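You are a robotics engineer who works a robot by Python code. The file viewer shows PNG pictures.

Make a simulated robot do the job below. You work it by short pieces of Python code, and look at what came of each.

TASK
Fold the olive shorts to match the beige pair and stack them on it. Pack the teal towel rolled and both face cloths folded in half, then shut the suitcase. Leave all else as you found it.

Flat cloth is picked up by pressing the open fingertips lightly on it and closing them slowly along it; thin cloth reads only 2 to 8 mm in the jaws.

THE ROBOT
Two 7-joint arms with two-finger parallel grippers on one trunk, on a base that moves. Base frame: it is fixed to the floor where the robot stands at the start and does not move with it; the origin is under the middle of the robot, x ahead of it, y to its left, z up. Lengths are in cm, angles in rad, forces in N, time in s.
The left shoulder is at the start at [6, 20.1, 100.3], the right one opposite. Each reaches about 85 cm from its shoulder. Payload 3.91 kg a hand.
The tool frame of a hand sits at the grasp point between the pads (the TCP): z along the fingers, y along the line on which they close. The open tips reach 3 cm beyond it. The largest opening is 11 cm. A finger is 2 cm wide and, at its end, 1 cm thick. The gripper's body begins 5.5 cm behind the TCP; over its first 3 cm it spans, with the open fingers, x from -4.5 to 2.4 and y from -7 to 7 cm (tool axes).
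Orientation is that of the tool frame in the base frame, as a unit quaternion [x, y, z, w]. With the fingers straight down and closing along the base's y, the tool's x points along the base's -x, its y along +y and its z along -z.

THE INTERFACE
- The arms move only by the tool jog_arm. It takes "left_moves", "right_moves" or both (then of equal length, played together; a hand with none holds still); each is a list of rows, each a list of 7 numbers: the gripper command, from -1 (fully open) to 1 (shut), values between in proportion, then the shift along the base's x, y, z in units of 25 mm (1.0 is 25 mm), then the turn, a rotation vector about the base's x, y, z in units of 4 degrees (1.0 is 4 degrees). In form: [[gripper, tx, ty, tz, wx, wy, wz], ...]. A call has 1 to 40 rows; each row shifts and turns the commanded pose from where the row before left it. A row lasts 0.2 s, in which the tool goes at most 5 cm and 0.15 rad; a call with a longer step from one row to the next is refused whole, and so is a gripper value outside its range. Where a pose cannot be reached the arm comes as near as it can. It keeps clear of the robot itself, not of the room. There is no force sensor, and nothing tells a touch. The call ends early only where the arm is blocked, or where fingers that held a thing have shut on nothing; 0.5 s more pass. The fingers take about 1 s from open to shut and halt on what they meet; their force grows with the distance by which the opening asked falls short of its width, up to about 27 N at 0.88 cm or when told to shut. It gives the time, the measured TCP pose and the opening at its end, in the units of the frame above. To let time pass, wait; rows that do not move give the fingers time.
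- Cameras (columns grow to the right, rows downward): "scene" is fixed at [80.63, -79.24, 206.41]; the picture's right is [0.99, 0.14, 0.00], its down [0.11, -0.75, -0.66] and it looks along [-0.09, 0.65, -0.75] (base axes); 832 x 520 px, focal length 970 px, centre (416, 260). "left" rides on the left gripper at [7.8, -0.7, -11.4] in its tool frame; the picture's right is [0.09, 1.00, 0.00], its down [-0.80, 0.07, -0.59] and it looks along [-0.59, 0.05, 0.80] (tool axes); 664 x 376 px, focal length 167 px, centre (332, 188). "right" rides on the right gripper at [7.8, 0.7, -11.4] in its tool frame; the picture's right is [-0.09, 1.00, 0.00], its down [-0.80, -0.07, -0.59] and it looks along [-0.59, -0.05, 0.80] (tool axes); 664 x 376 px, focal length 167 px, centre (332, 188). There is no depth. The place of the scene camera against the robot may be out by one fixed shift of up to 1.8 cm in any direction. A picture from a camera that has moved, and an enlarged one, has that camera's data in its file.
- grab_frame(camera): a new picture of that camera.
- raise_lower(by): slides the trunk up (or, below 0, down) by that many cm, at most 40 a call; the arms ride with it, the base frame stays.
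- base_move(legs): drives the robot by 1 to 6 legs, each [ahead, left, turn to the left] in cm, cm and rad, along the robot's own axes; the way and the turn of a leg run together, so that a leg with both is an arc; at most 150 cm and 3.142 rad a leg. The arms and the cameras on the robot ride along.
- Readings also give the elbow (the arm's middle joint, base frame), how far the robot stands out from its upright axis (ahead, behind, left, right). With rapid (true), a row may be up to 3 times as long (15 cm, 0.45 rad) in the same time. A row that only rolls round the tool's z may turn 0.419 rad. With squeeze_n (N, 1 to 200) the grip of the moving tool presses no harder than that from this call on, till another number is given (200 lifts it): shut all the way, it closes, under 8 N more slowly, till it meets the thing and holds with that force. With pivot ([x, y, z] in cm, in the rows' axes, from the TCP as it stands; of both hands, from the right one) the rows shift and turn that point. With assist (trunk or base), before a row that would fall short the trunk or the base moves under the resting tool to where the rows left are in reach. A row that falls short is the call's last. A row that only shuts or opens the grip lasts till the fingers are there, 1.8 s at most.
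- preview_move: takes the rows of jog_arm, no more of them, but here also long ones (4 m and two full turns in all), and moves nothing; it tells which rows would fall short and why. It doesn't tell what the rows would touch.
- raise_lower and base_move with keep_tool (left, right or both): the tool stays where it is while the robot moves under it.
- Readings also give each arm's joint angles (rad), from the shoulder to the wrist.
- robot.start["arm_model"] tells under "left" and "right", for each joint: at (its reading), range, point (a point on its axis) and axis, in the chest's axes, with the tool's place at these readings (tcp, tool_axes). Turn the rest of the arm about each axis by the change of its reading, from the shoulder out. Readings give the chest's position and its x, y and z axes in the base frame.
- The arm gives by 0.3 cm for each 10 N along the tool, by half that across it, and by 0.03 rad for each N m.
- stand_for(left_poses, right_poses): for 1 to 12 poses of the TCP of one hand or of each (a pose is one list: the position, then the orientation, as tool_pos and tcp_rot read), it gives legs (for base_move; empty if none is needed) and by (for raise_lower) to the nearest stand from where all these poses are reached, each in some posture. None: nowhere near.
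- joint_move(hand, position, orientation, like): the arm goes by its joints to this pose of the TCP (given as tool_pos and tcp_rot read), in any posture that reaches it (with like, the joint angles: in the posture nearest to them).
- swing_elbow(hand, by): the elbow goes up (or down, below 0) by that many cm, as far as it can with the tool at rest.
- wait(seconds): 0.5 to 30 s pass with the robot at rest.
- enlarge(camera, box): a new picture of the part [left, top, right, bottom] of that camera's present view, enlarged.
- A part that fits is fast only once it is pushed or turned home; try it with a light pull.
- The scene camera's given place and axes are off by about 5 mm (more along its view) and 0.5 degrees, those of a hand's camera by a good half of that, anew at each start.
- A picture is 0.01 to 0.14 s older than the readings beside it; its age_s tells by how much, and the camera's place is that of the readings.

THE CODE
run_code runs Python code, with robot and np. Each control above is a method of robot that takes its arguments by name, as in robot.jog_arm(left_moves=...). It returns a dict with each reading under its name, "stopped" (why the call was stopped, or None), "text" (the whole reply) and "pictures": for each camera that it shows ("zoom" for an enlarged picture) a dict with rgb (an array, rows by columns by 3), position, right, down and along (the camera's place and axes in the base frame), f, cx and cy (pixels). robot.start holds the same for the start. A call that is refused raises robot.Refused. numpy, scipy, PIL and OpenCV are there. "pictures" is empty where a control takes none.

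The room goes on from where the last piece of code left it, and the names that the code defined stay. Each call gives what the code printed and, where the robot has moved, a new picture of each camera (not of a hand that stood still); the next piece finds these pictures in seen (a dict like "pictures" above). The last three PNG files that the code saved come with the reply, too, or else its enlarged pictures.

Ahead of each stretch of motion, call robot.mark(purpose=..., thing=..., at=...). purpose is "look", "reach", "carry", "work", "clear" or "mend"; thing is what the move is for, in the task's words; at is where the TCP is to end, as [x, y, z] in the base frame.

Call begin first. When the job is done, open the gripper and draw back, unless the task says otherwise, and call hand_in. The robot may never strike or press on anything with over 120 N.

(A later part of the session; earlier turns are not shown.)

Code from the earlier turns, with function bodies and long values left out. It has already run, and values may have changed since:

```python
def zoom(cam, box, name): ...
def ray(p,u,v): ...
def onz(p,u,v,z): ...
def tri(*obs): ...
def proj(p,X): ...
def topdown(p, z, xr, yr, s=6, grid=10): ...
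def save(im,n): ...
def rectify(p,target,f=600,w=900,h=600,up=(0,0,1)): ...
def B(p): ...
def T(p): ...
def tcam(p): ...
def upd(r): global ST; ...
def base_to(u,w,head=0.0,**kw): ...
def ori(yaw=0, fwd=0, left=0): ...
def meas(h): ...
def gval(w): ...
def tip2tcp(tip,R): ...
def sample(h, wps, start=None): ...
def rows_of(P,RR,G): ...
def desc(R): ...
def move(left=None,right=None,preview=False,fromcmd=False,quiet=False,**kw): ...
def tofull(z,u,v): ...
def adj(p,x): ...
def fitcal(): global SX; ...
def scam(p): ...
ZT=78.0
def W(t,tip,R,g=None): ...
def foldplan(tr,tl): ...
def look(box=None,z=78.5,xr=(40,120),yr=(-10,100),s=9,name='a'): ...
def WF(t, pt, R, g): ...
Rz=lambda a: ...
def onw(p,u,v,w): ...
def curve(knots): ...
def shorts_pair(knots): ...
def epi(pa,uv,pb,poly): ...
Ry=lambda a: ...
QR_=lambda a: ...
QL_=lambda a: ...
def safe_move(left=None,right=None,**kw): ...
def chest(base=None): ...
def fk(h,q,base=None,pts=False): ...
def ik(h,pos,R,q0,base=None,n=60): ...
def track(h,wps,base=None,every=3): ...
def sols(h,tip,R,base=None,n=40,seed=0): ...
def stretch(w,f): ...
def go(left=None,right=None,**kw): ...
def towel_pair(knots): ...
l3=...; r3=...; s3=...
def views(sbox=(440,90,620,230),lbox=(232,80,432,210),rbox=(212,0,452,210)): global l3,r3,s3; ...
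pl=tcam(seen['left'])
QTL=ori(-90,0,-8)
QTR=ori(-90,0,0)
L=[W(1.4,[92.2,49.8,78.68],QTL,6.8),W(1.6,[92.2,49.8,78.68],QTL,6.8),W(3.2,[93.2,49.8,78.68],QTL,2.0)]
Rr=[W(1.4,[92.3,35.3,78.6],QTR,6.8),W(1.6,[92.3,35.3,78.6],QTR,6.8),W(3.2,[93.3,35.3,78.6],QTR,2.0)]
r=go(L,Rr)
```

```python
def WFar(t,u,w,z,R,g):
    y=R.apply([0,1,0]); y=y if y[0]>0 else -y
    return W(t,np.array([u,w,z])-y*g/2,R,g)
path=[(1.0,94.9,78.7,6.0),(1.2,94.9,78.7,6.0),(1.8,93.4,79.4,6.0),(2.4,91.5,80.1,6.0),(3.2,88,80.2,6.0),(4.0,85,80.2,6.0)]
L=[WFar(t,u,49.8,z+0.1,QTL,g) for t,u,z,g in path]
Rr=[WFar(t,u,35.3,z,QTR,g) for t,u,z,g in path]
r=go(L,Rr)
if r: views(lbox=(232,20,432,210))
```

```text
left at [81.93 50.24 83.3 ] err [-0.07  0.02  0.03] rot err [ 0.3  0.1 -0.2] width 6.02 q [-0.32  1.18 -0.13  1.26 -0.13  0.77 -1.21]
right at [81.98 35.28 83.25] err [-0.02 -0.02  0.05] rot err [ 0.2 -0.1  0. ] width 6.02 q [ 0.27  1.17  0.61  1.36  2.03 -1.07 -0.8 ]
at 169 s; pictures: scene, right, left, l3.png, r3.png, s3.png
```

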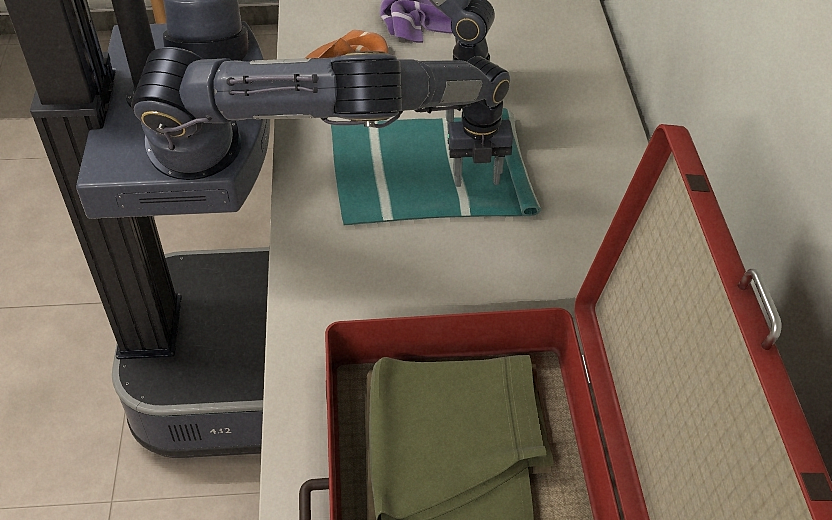

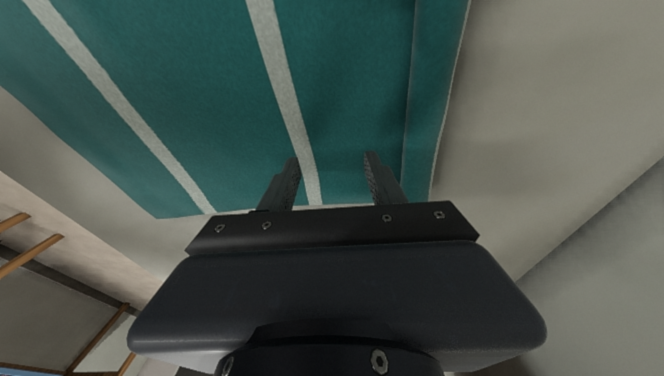

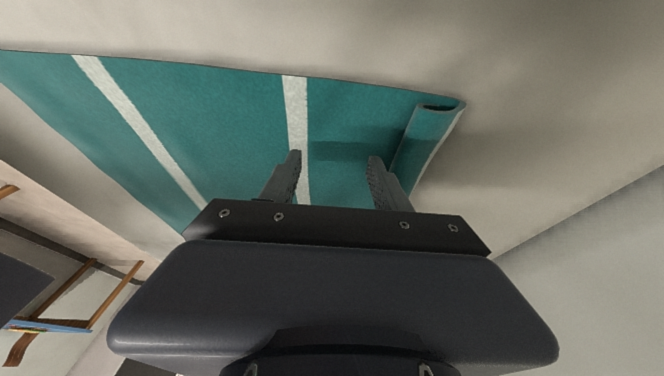

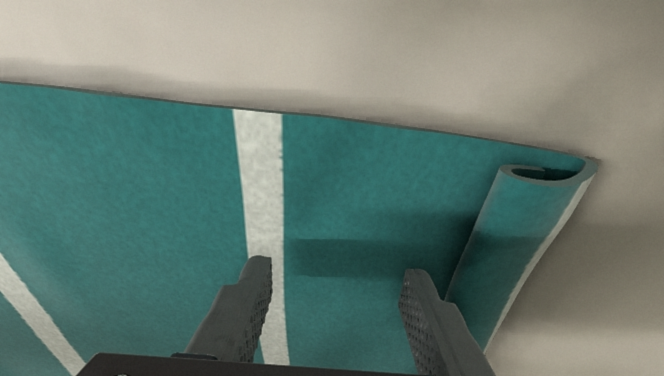

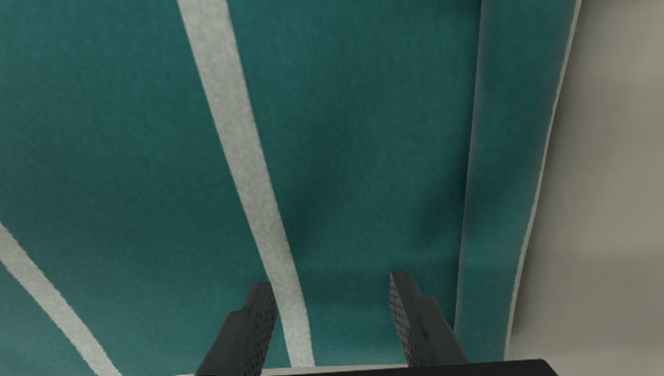

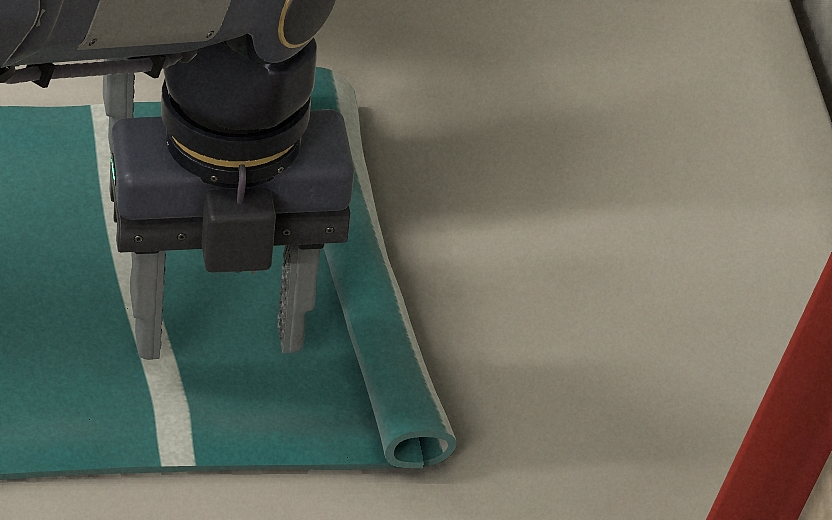

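```python
print('right end',[onw(s3,u,v,29.4)[[0,2]] for u,v in((385,452),(456,442),(420,430),(420,469))])
print('left end',[onw(l3,u,v,56.5)[[0,2]] for u,v in((500,172),(601,159),(550,186),(560,152))])
print('front',[onz(r3,u,v,79.3) for u,v in((483,0),(468,170),(456,330))],'back',[onz(r3,u,v,79.8) for u,v in((581,0),(543,180),(508,340))])
```

```text
right end [array([89.77, 78.03]), array([93.27, 78.52]), array([91.38, 79.48]), array([91.65, 76.7 ])]
left end [array([86.55, 82.63]), array([91.42, 79.9 ]), array([87.75, 83.47]), array([90.03, 79.5 ])]
front [array([88.17, 45.92, 79.3 ]), array([88.59, 40.65, 79.3 ]), array([89.44, 31.69, 79.3 ])] back [array([91.28, 45.54, 79.8 ]), array([91.8 , 40.03, 79.8 ]), array([92.57, 31.  , 79.8 ])]
at 169 s; pictures: none, as the robot has not moved
```

```python
def WN(t,u,w,z,R,g):
    # u,z: middle of the end face of the finger nearer the robot
    y=R.apply([0,1,0]); y=y if y[0]>0 else -y
    return W(t,np.array([u,w,z])+y*(g/2+0.5),R,g)
WL,WR=50.3,34.6
def stroke(ucL,ucR,Wd,H,g,travel,tilt=10,delta=0.72,dz_end=0.0,pre=True):
    out=[]
    for h,uc,w,R,dz in(('left',ucL,WL,ori(-90,tilt,-8),0.1),('right',ucR,WR,ori(-90,tilt,0),0)):
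        x0=uc+Wd/2+0.75;zt=ZT+H-delta+dz
        p,Q=meas(h);tip=p+3*Q.apply([0,0,1])
        wp=[]
        if pre:
            wp=[WN(0.6,tip[0]-1.0,w,ZT+H+1.2,R,g),WN(1.4,x0-0.6,w,ZT+H+1.2,R,g)]
        wp+=[WN(2.0,x0+0.2,w,ZT+H*0.38+dz,R,g),WN(2.6,x0-1.4,w,zt-0.45,R,g),WN(3.0,x0-3.2,w,zt,R,g),WN(3.0+(travel-3.2)/5.5,x0-travel,w,zt+dz_end,R,g)]
        t=wp[-1][0];wp[-1]=(round(t/0.2)*0.2,)+wp[-1][1:]
        out.append(wp)
    return out
L,Rr=stroke(89.3,90.75,3.4,2.8,2.6,16.5)
r=go(L,Rr)
if r: views(sbox=(400,90,580,230),lbox=(232,20,482,210),rbox=(232,0,482,210))
```

```text
left at [76.59 50.78 83.39] err [ 0.08  0.04 -0.03] rot err [-0.5  0.  -0.2] width 2.62 q [-0.44  1.04 -0.22  1.66 -0.17  0.35 -1.11]
right at [77.96 34.59 83.34] err [ 0.   -0.01 -0.01] rot err [-0.  -0.2 -0. ] width 2.61 q [ 0.29  1.03  0.54  1.7   1.79 -0.81 -0.5 ]
at 175 s; pictures: scene, right, left, l3.png, r3.png, s3.png
```

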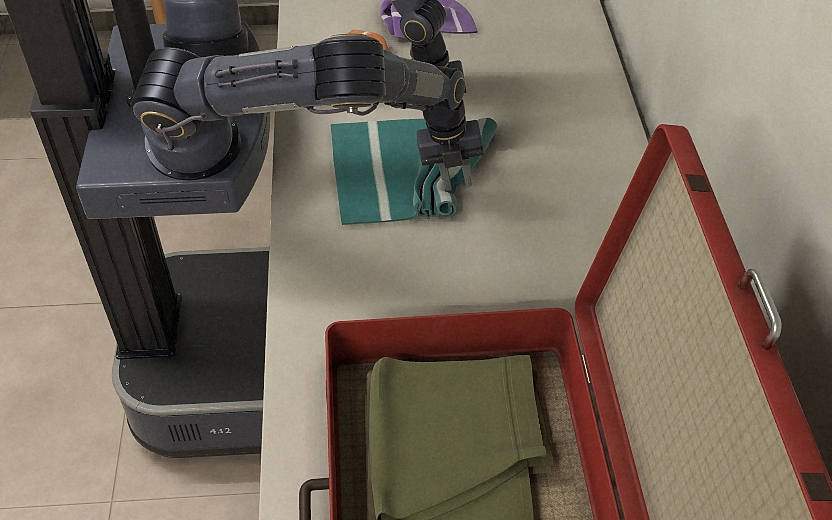

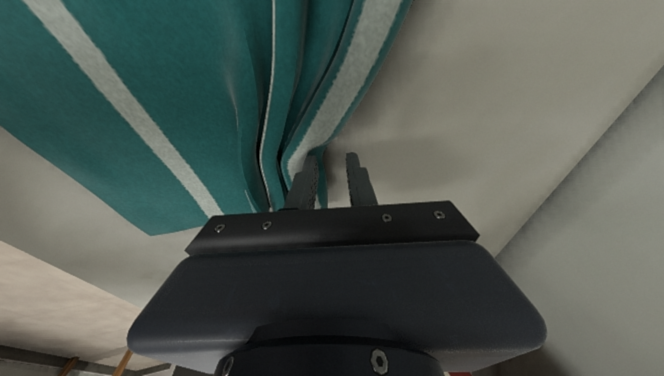

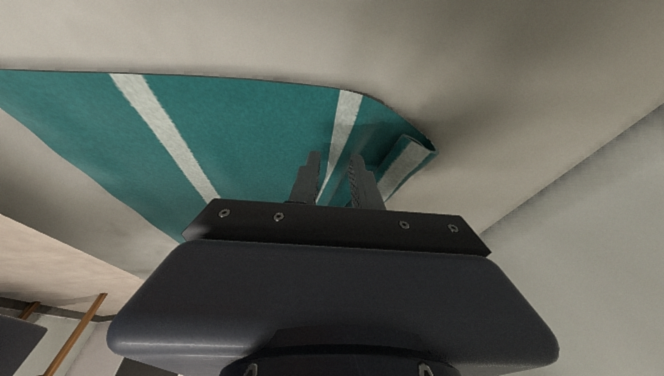

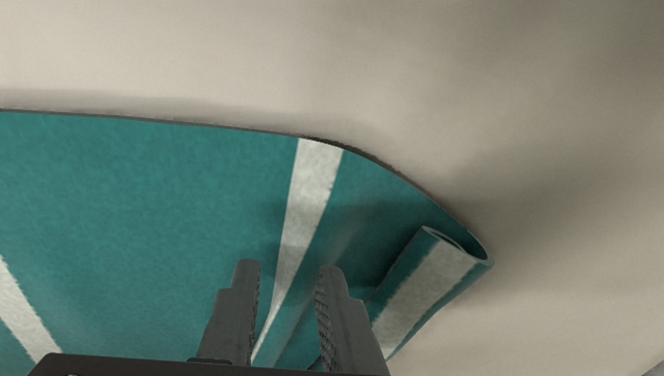

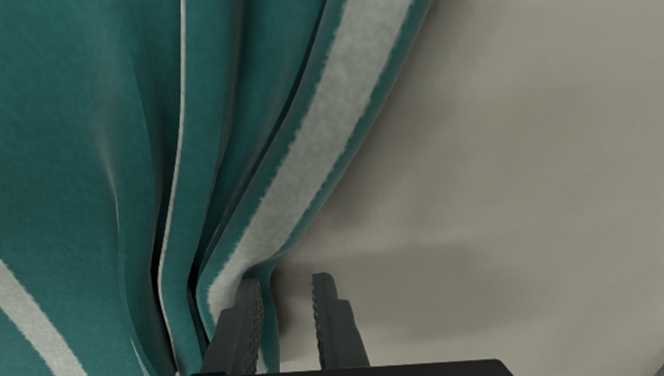

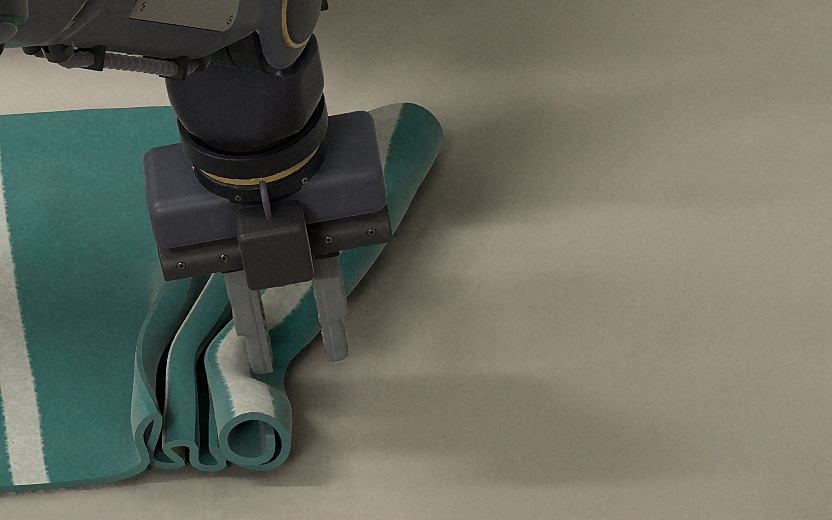

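```python
robot.mark(purpose='mend',thing='teal towel',at=B([89,34,82]).tolist())
pL,QL=meas('left');pR,QR=meas('right')
r=go([(1.0,pL+[0,0,3],None,None)],[(0.4,pR+[0.5,0,0.8],None,None),(1.0,pR+[0.3,0,3],None,None)])
if r: views(sbox=(400,90,580,230),lbox=(232,20,482,210),rbox=(232,0,482,210))
```

```text
left at [76.58 50.71 86.33] err [-0.01 -0.07 -0.06] rot err [0. 0. 0.] width 2.62 q [-0.46  0.98 -0.22  1.67 -0.17  0.42 -1.1 ]
right at [78.28 34.63 86.36] err [0.02 0.03 0.02] rot err [0. 0. 0.] width 2.62 q [ 0.29  0.97  0.58  1.7   1.86 -0.86 -0.55]
at 177 s; pictures: scene, right, left, l3.png, r3.png, s3.png
```

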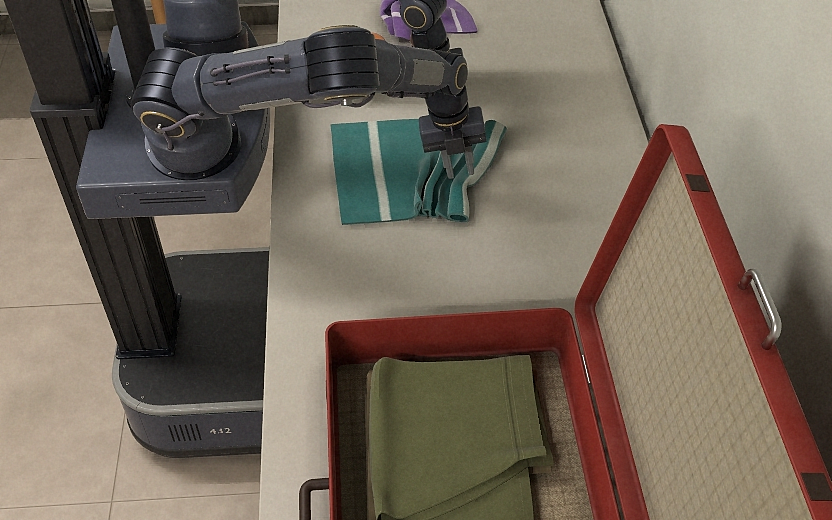

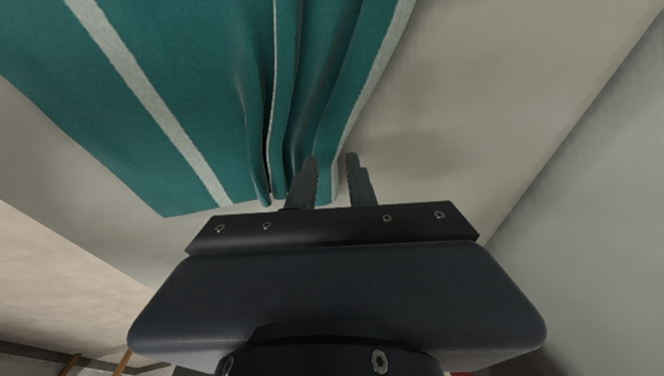

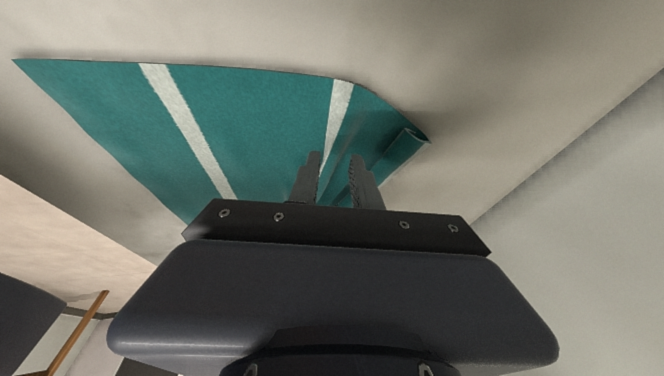

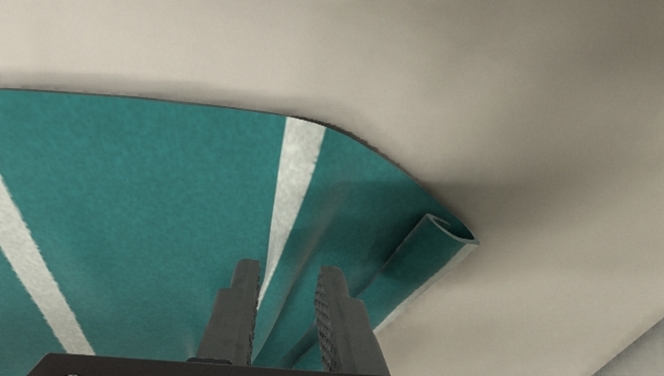

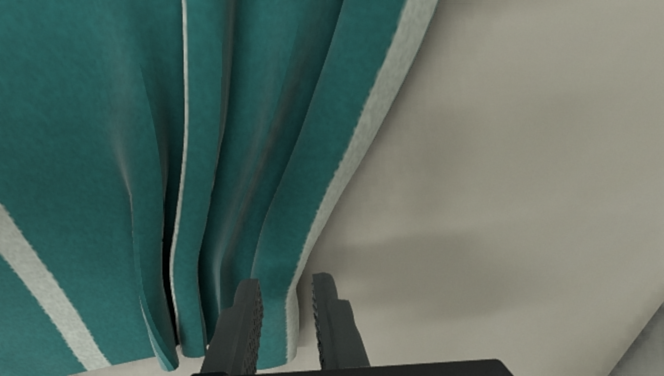

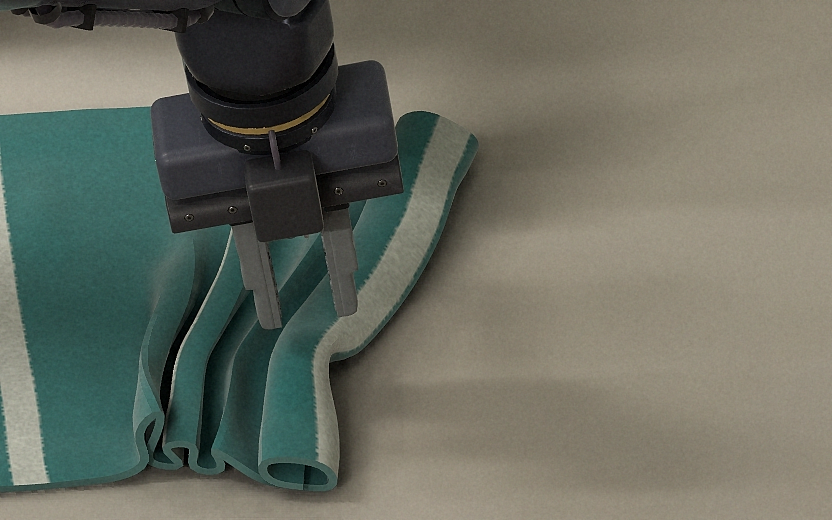

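```python
save(topdown(s3,80.0,(60,100),(20,62),20,5),'a')
save(topdown(tcam(seen['right']),80.0,(60,100),(20,62),20,5),'b')
save(topdown(tcam(seen['left']),79.5,(60,100),(20,62),20,5),'c')
```

```text
at 177 s; pictures: a.png, b.png, c.png
```

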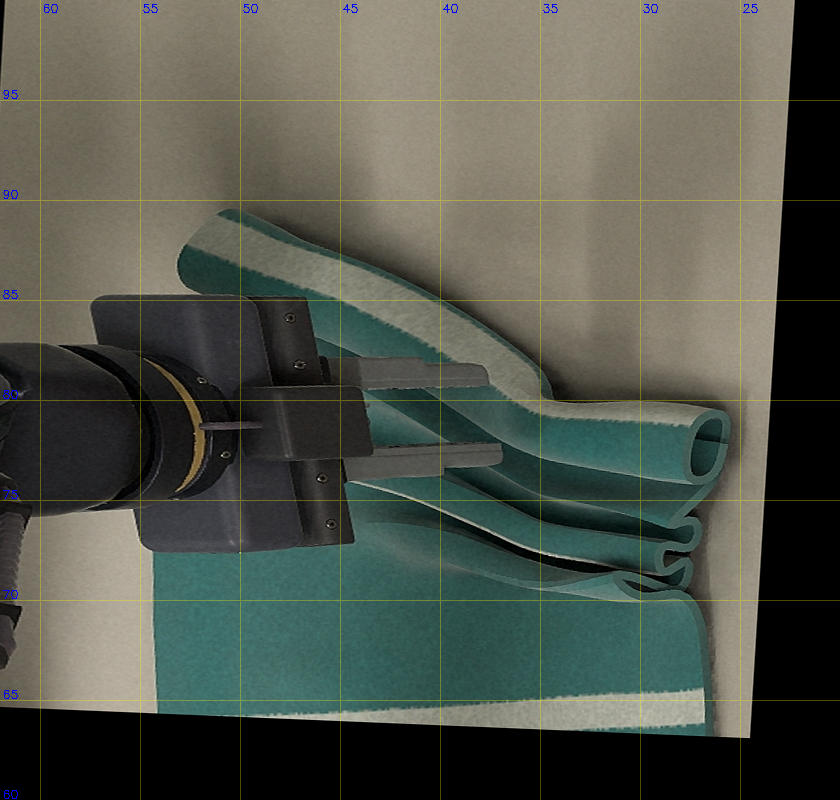

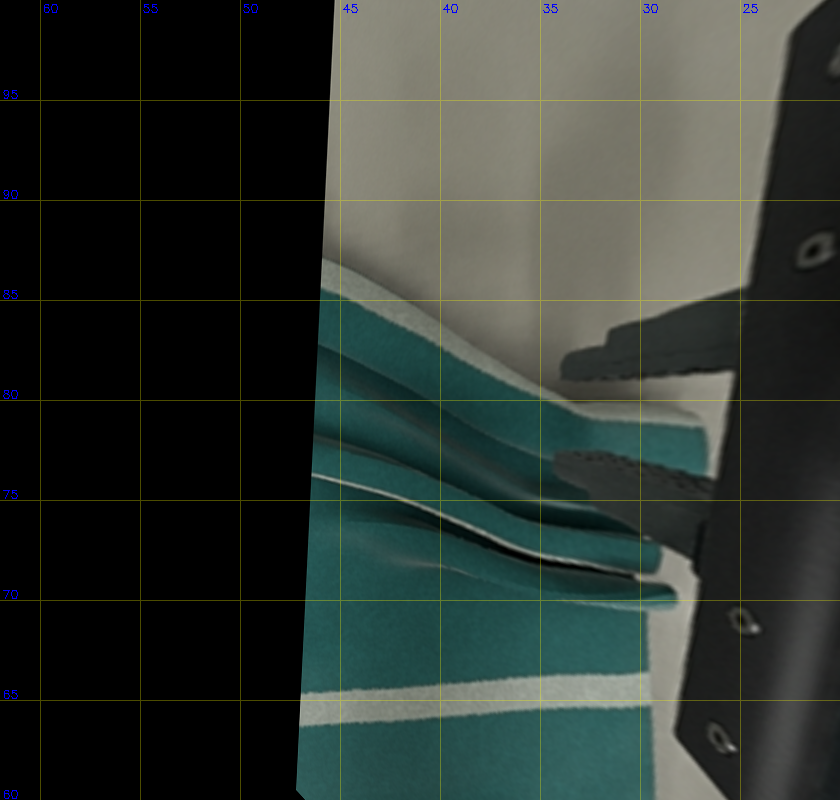

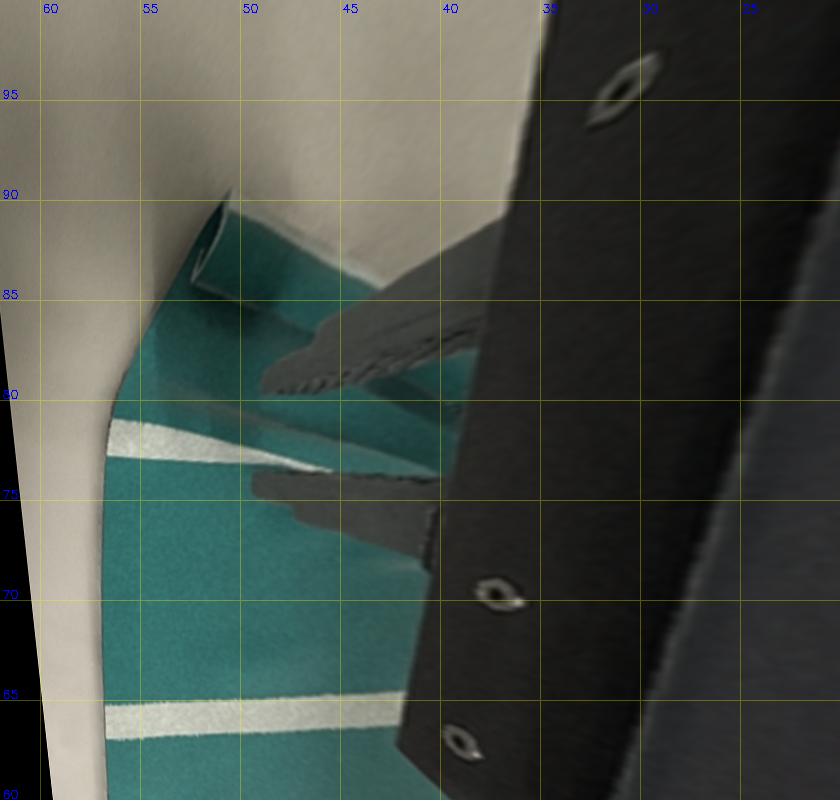

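```python
Q0=ori(-90,0,0)
Rr=[W(1.0,[78.0,30.3,82.0],Q0,4.4),W(1.8,[78.0,30.0,78.7],Q0,4.4),W(2.8,[78.2,30.0,78.7],Q0,1.2),W(3.2,[78.2,30.0,78.7],Q0,1.2),W(4.2,[85,30.6,79.6],Q0,1.2),W(5.4,[92.3,31.8,79.0],Q0,1.2)]
r=go(None,Rr)
if r: views(sbox=(400,90,600,240),lbox=(232,20,482,210),rbox=(232,0,482,210))
```

```text
right at [92.19 31.8  82.  ] err [-0.11  0.    0.  ] rot err [ 0.3 -0.   0. ] width 1.54 q [ 0.2   1.4   0.64  0.75  2.09 -1.25 -1.18]
at 184 s; pictures: scene, right, l3.png, r3.png, s3.png
```

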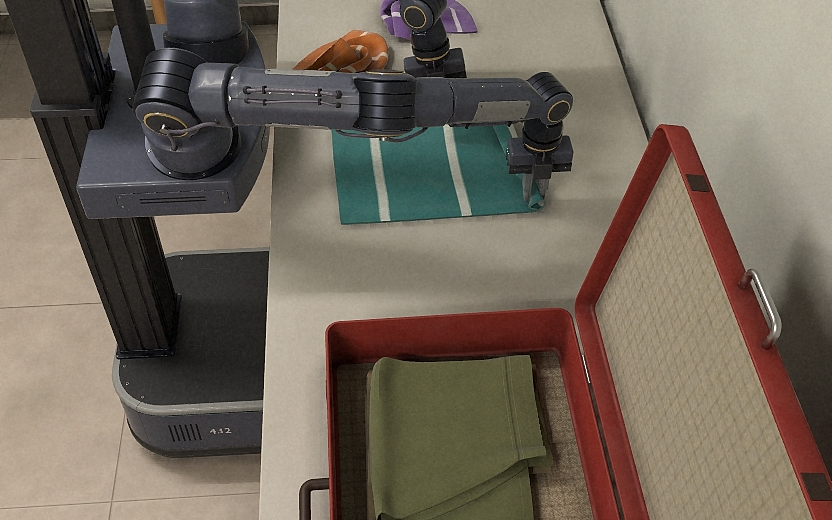

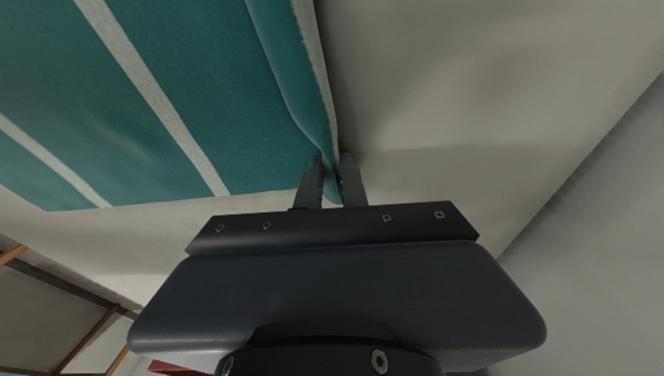

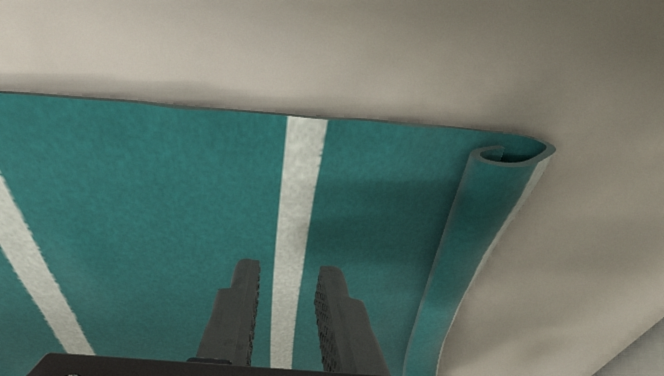

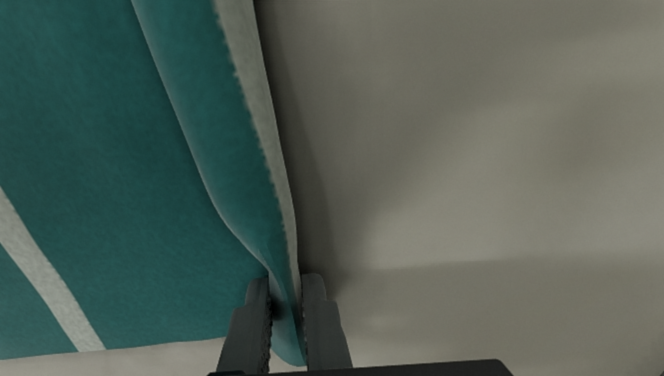

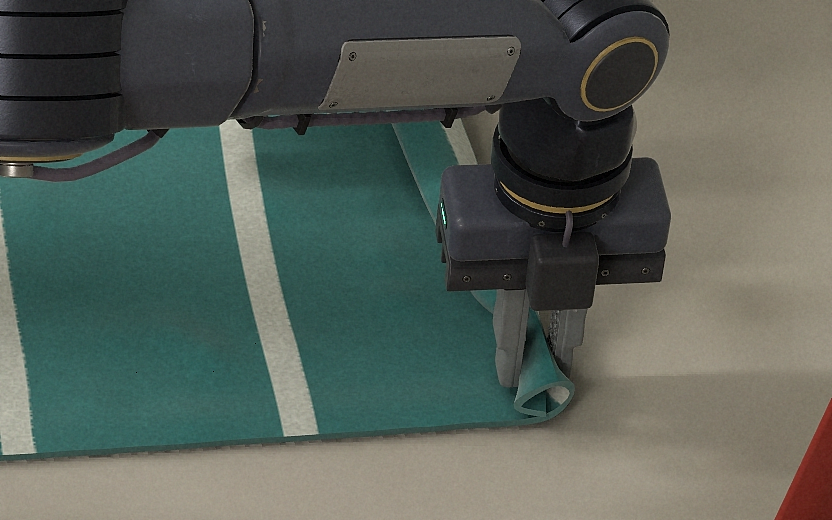

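```python
WL,WR=51.0,34.0
GR=7.0
def WP(t,u,w,z,R,g=GR):
    # u,z: outer corner of the tip of the lower finger
    y=R.apply([0,1,0]); y=y if y[2]>0 else -y
    return W(t,np.array([u,w,z])+y*(g/2+1.1),R,g)
QK=ori(-90,76)
pR,_=meas('right')
Rr=[(0.8,pR+[-0.8,0,0.2],None,5.0),(1.4,pR+[-0.6,0.5,4.5],None,6.0),WP(4.0,97.0,WR,82.5,QK)]
L=[(1.0,None,None,None),WP(4.0,95.5,WL,82.5,QK)]
move(L,Rr,preview=True)
track('left',L,every=4);track('right',Rr,every=4)
```

```text
rows 20 max step 2.01 0.153
every row is in reach
left 4 [-0.46  0.98 -0.21  1.66 -0.17  0.42 -1.1 ] 0.0 [ 57.  63. 131.]
left 8 [-0.53  1.   -0.29  1.68 -0.19  0.29 -1.05] 0.0 [ 57.  62. 131.]
left 12 [-0.79  1.19 -0.64  1.7  -0.14 -0.15 -0.89] 0.0 [ 54.  52. 129.]
left 16 [-0.95  1.59 -0.98  1.58  0.26 -0.47 -0.83] 0.0 [ 52.  43. 118.]
left 20 [-0.96  1.81 -1.13  1.46  0.55 -0.54 -0.87] 0.0 [ 51.  41. 111.]
right 4 [ 0.21  1.38  0.64  0.8   2.08 -1.24 -1.15] 0.0 [ 64.  20. 113.]
right 8 [ 0.19  1.3   0.66  0.84  2.1  -1.28 -1.13] 0.0 [ 64.  20. 116.]
right 12 [ 0.23  1.13  0.54  1.26  1.79 -0.76 -0.72] 0.0 [ 62.  17. 120.]
right 16 [ 0.29  1.17  0.46  1.55  0.44 -0.71  0.5 ] 0.0 [ 62.  16. 119.]
right 20 [ 0.37  1.31  0.51  1.54 -0.02 -0.98  0.71] 0.0 [ 62.  14. 113.]
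at 184 s; pictures: scene
```

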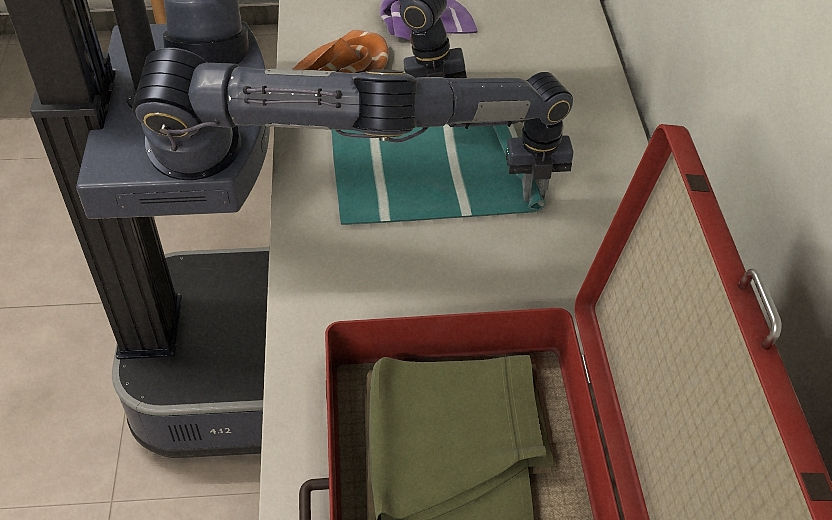

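```python
robot.mark(purpose='reach',thing='teal towel',at=B([93,42,85]).tolist())
r=go(L,Rr)
if r:
    r=base_to(12,43,keep_tool='both');print(r['text'])
    views(sbox=(400,90,600,240),lbox=(132,20,432,210),rbox=(132,0,432,210))
```

```text
time x 1.09
left at [93.64 50.95 87.69] err [-0.07 -0.05  0.  ] rot err [-0.  0.  0.] width 7.02 q [-0.95  1.78 -1.09  1.47  0.56 -0.56 -0.93]
right at [95.3  34.   87.68] err [ 0.1   0.   -0.01] rot err [ 0.   0.3 -0.1] width 6.99 q [ 0.37  1.31  0.51  1.54 -0.01 -0.98  0.7 ]
base [11.51 42.84] -0.005 stopped None
time_s: 192.9
left_tool_pos: [80.43, 69.68, 87.67]
left_tcp_rot: [0.493, 0.615, 0.48, 0.385]
left_gripper_width: 7.02
left_joint angles: [-0.503, 1.787, -1.216, 0.846, 0.496, -0.319, -1.011]
left_elbow: [35.7, 54.4, 108.0]
right_tool_pos: [85.68, 53.49, 87.66]
right_tcp_rot: [0.497, 0.613, 0.477, 0.387]
right_gripper_width: 6.99
right_joint angles: [0.08, 1.595, 0.503, 0.719, 0.202, -0.55, 0.543]
right_elbow: [45.6, 30.8, 107.6]
trunk travel left (down, up): [-53.7, 5.3]
robot x, y, heading: [2.1, 44.31, 0.21]
stands out: [88.0, 29.0, 30.0, 31.0]
chest position: [2.46, 44.55, 109.32]
chest axes: [[0.9781, 0.2081, -0.0032], [-0.2081, 0.9781, 0.0004], [0.0032, 0.0003, 1.0]]
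at 193 s; pictures: scene, right, left, l3.png, r3.png, s3.png
```

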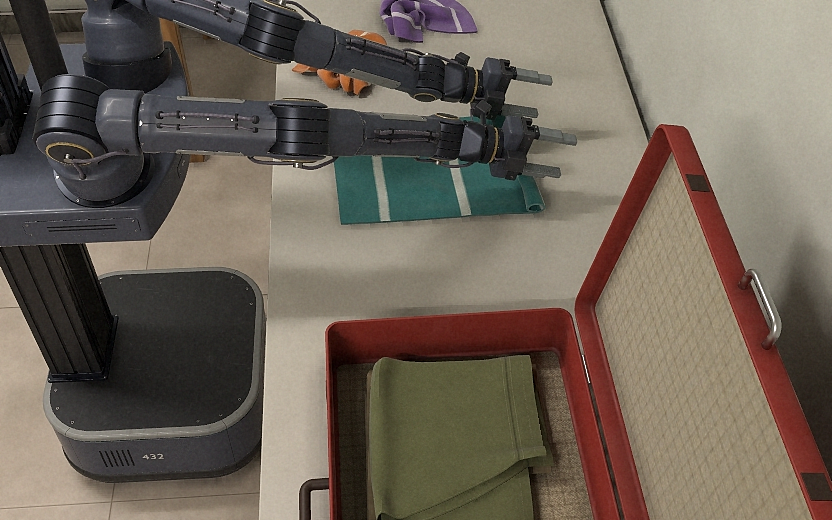

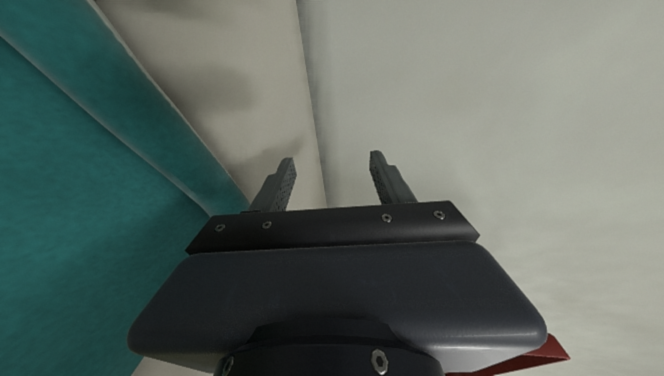

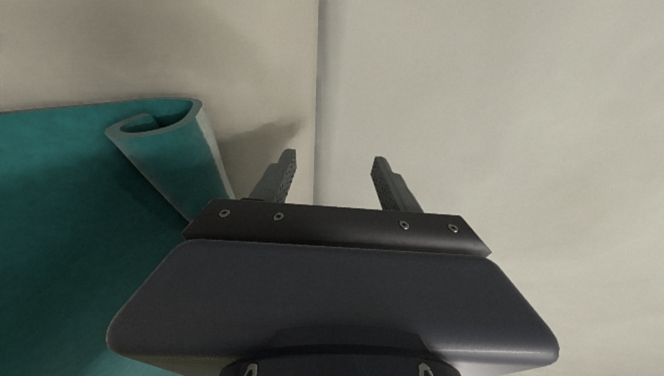

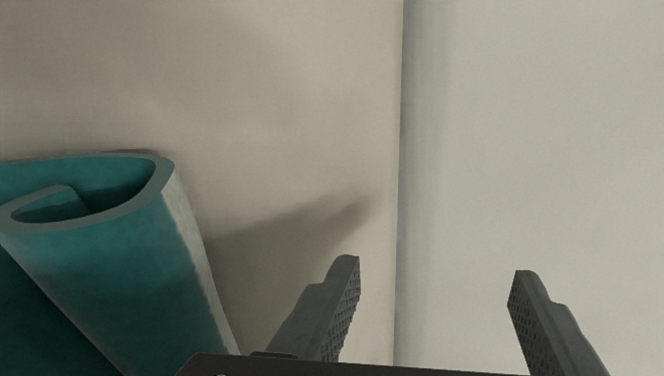

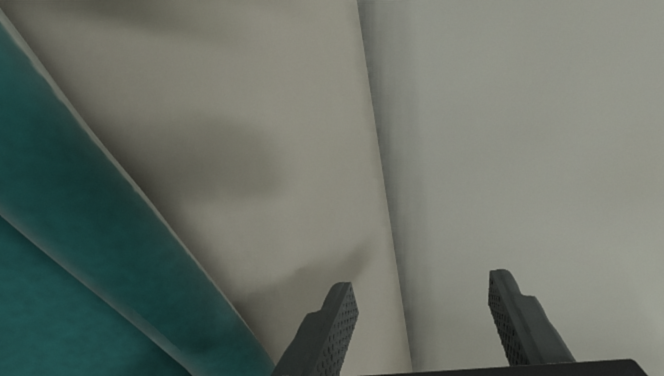

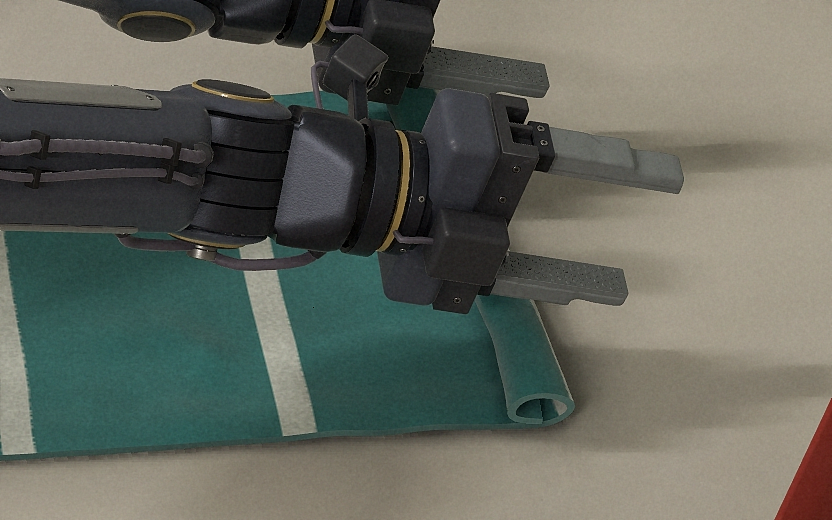

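```python
pl=tcam(seen['left']);pr=tcam(seen['right'])
wl=onz(pl,150,99.5,78.2);print(wl)
print('left end',[onw(pl,u,v,wl[1])[[0,2]] for u,v in((105,131),(202,100),(150,137),(180,127),(150,113))])
wr=onz(s3,540,425,78.1);print(wr)
print('right end',[onw(s3,u,v,wr[1])[[0,2]] for u,v in((507,410),(575,403),(540,394))])
print('front',[onz(pr,u,v,79.0) for u,v in((0,40),(100,122),(205,212))],'back',[onz(pr,u,v,79.6) for u,v in((55,0),(150,82),(240,190))])
print('front',[onz(pl,u,v,79.0) for u,v in((110,140),(150,182),(188,220))],'back',[onz(pl,u,v,79.6) for u,v in((206,115),(220,160),(233,196))])
```

```text
[89.43 56.49 78.2 ]
left end [array([85.62, 81.7 ]), array([90.93, 79.88]), array([85.82, 83.17]), array([86.9 , 83.03]), array([87.67, 80.63])]
[92.32 28.94 78.1 ]
right end [array([90.43, 79.35]), array([94.02, 79.66]), array([92.08, 80.45])]
front [array([88.63, 43.47, 79.  ]), array([89.18, 40.73, 79.  ]), array([90.36, 33.89, 79.  ])] back [array([90.38, 44.58, 79.6 ]), array([91.72, 41.97, 79.6 ]), array([93.41, 33.69, 79.6 ])]
front [array([86.74, 55.35, 79.  ]), array([87.08, 52.95, 79.  ]), array([87.67, 49.43, 79.  ])] back [array([91.12, 55.59, 79.6 ]), array([91.03, 52.52, 79.6 ]), array([91.1 , 49.08, 79.6 ])]
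at 193 s; pictures: none, as the robot has not moved
```

```python
robot.mark(purpose='work',thing='teal towel',at=B([81,42,85]).tolist())
Rr=[WP(0.8,98.7,WR,80.6,QK),WP(1.6,98.7,WR,78.68,QK),WP(1.8,98.6,WR,78.68,QK),WP(3.6,90.8,WR,79.75,QK)]
L=[WP(0.8,94.6,WL,80.8,QK),WP(1.6,94.6,WL,79.0,QK),WP(1.8,94.5,WL,79.0,QK),WP(3.6,89.3,WL,79.75,QK)]
r=go(L,Rr)
def rv(sb=(400,90,600,240)): views(sbox=sb,lbox=(82,20,382,210),rbox=(82,0,382,210))
if r: rv()
```

```text
left at [87.53 50.96 84.97] err [ 0.03 -0.04  0.03] rot err [-0.   0.   0.2] width 7.02 q [-0.64  1.81 -1.15  1.14  0.47 -0.51 -0.94]
right at [88.97 33.96 84.95] err [-0.03 -0.04  0.01] rot err [-0.  -0.1  0.1] width 6.98 q [ 0.18  1.53  0.49  1.07  0.06 -0.79  0.67]
at 197 s; pictures: scene, right, left, l3.png, r3.png, s3.png
```

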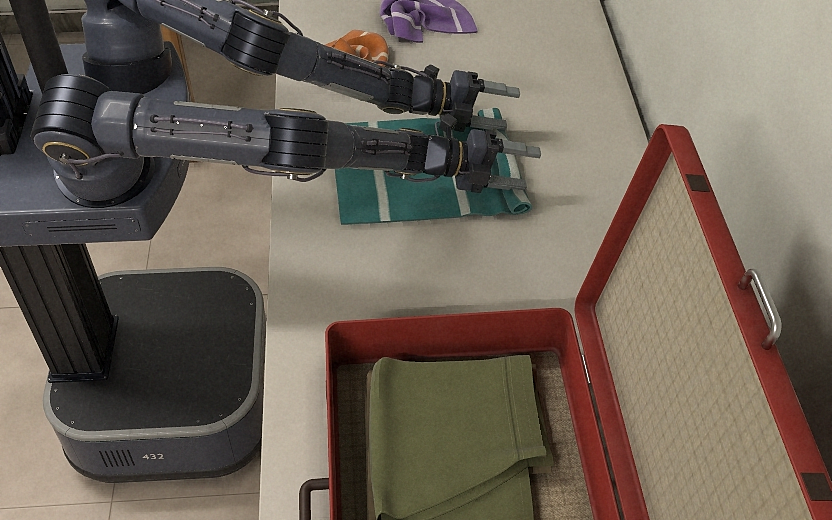

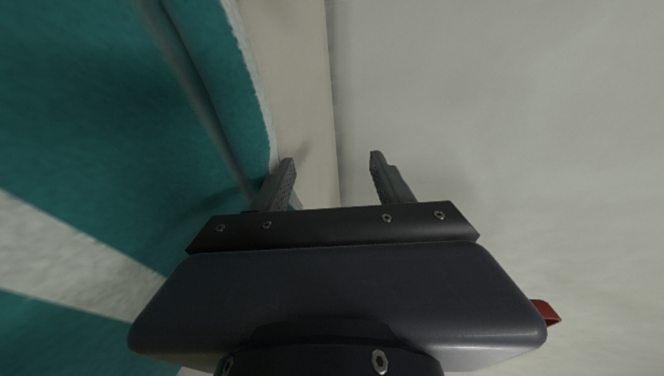

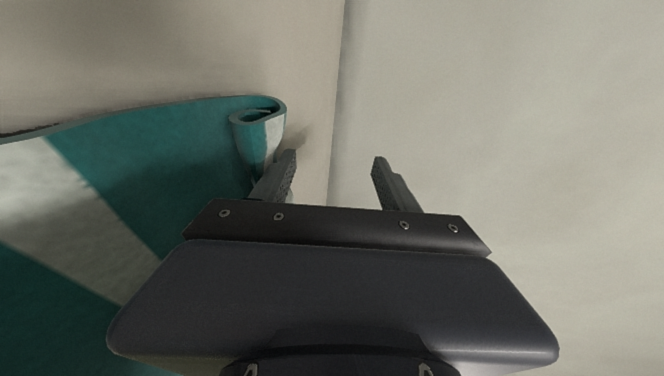

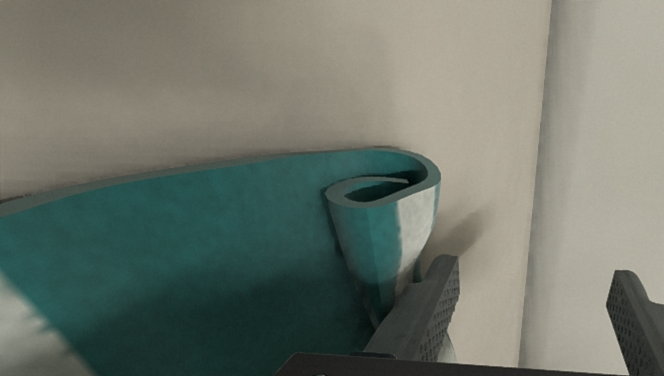

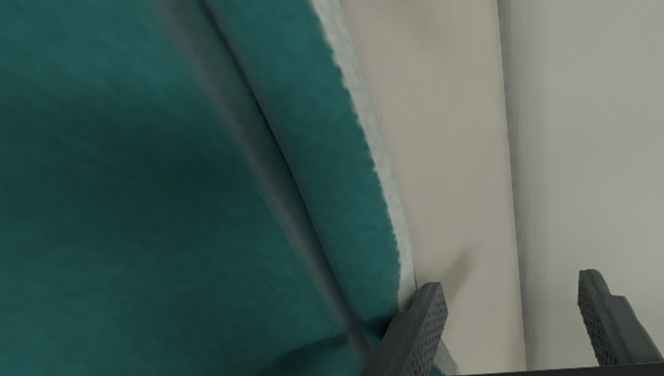

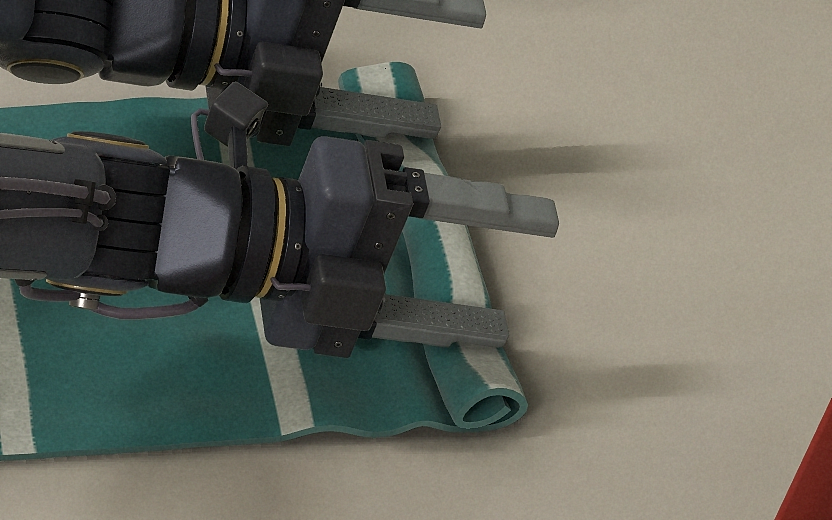

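```python
Rr=[WP(1.0,87.0,WR,80.1,QK),WP(1.8,84.5,WR,80.35,QK)]
L=[WP(1.0,85.5,WL,80.1,QK),WP(1.8,83.0,WL,80.35,QK)]
r=go(L,Rr,fromcmd=True)
if r: rv()
```

```text
left at [81.22 50.95 85.6 ] err [ 0.02 -0.05  0.06] rot err [-0.   0.   0.2] width 7.01 q [-0.79  1.77 -1.09  1.44  0.44 -0.67 -0.88]
right at [82.67 33.92 85.59] err [-0.03 -0.08  0.05] rot err [-0.  -0.1  0.1] width 6.98 q [ 0.23  1.43  0.49  1.39  0.04 -0.99  0.7 ]
at 199 s; pictures: scene, right, left, l3.png, r3.png, s3.png
```

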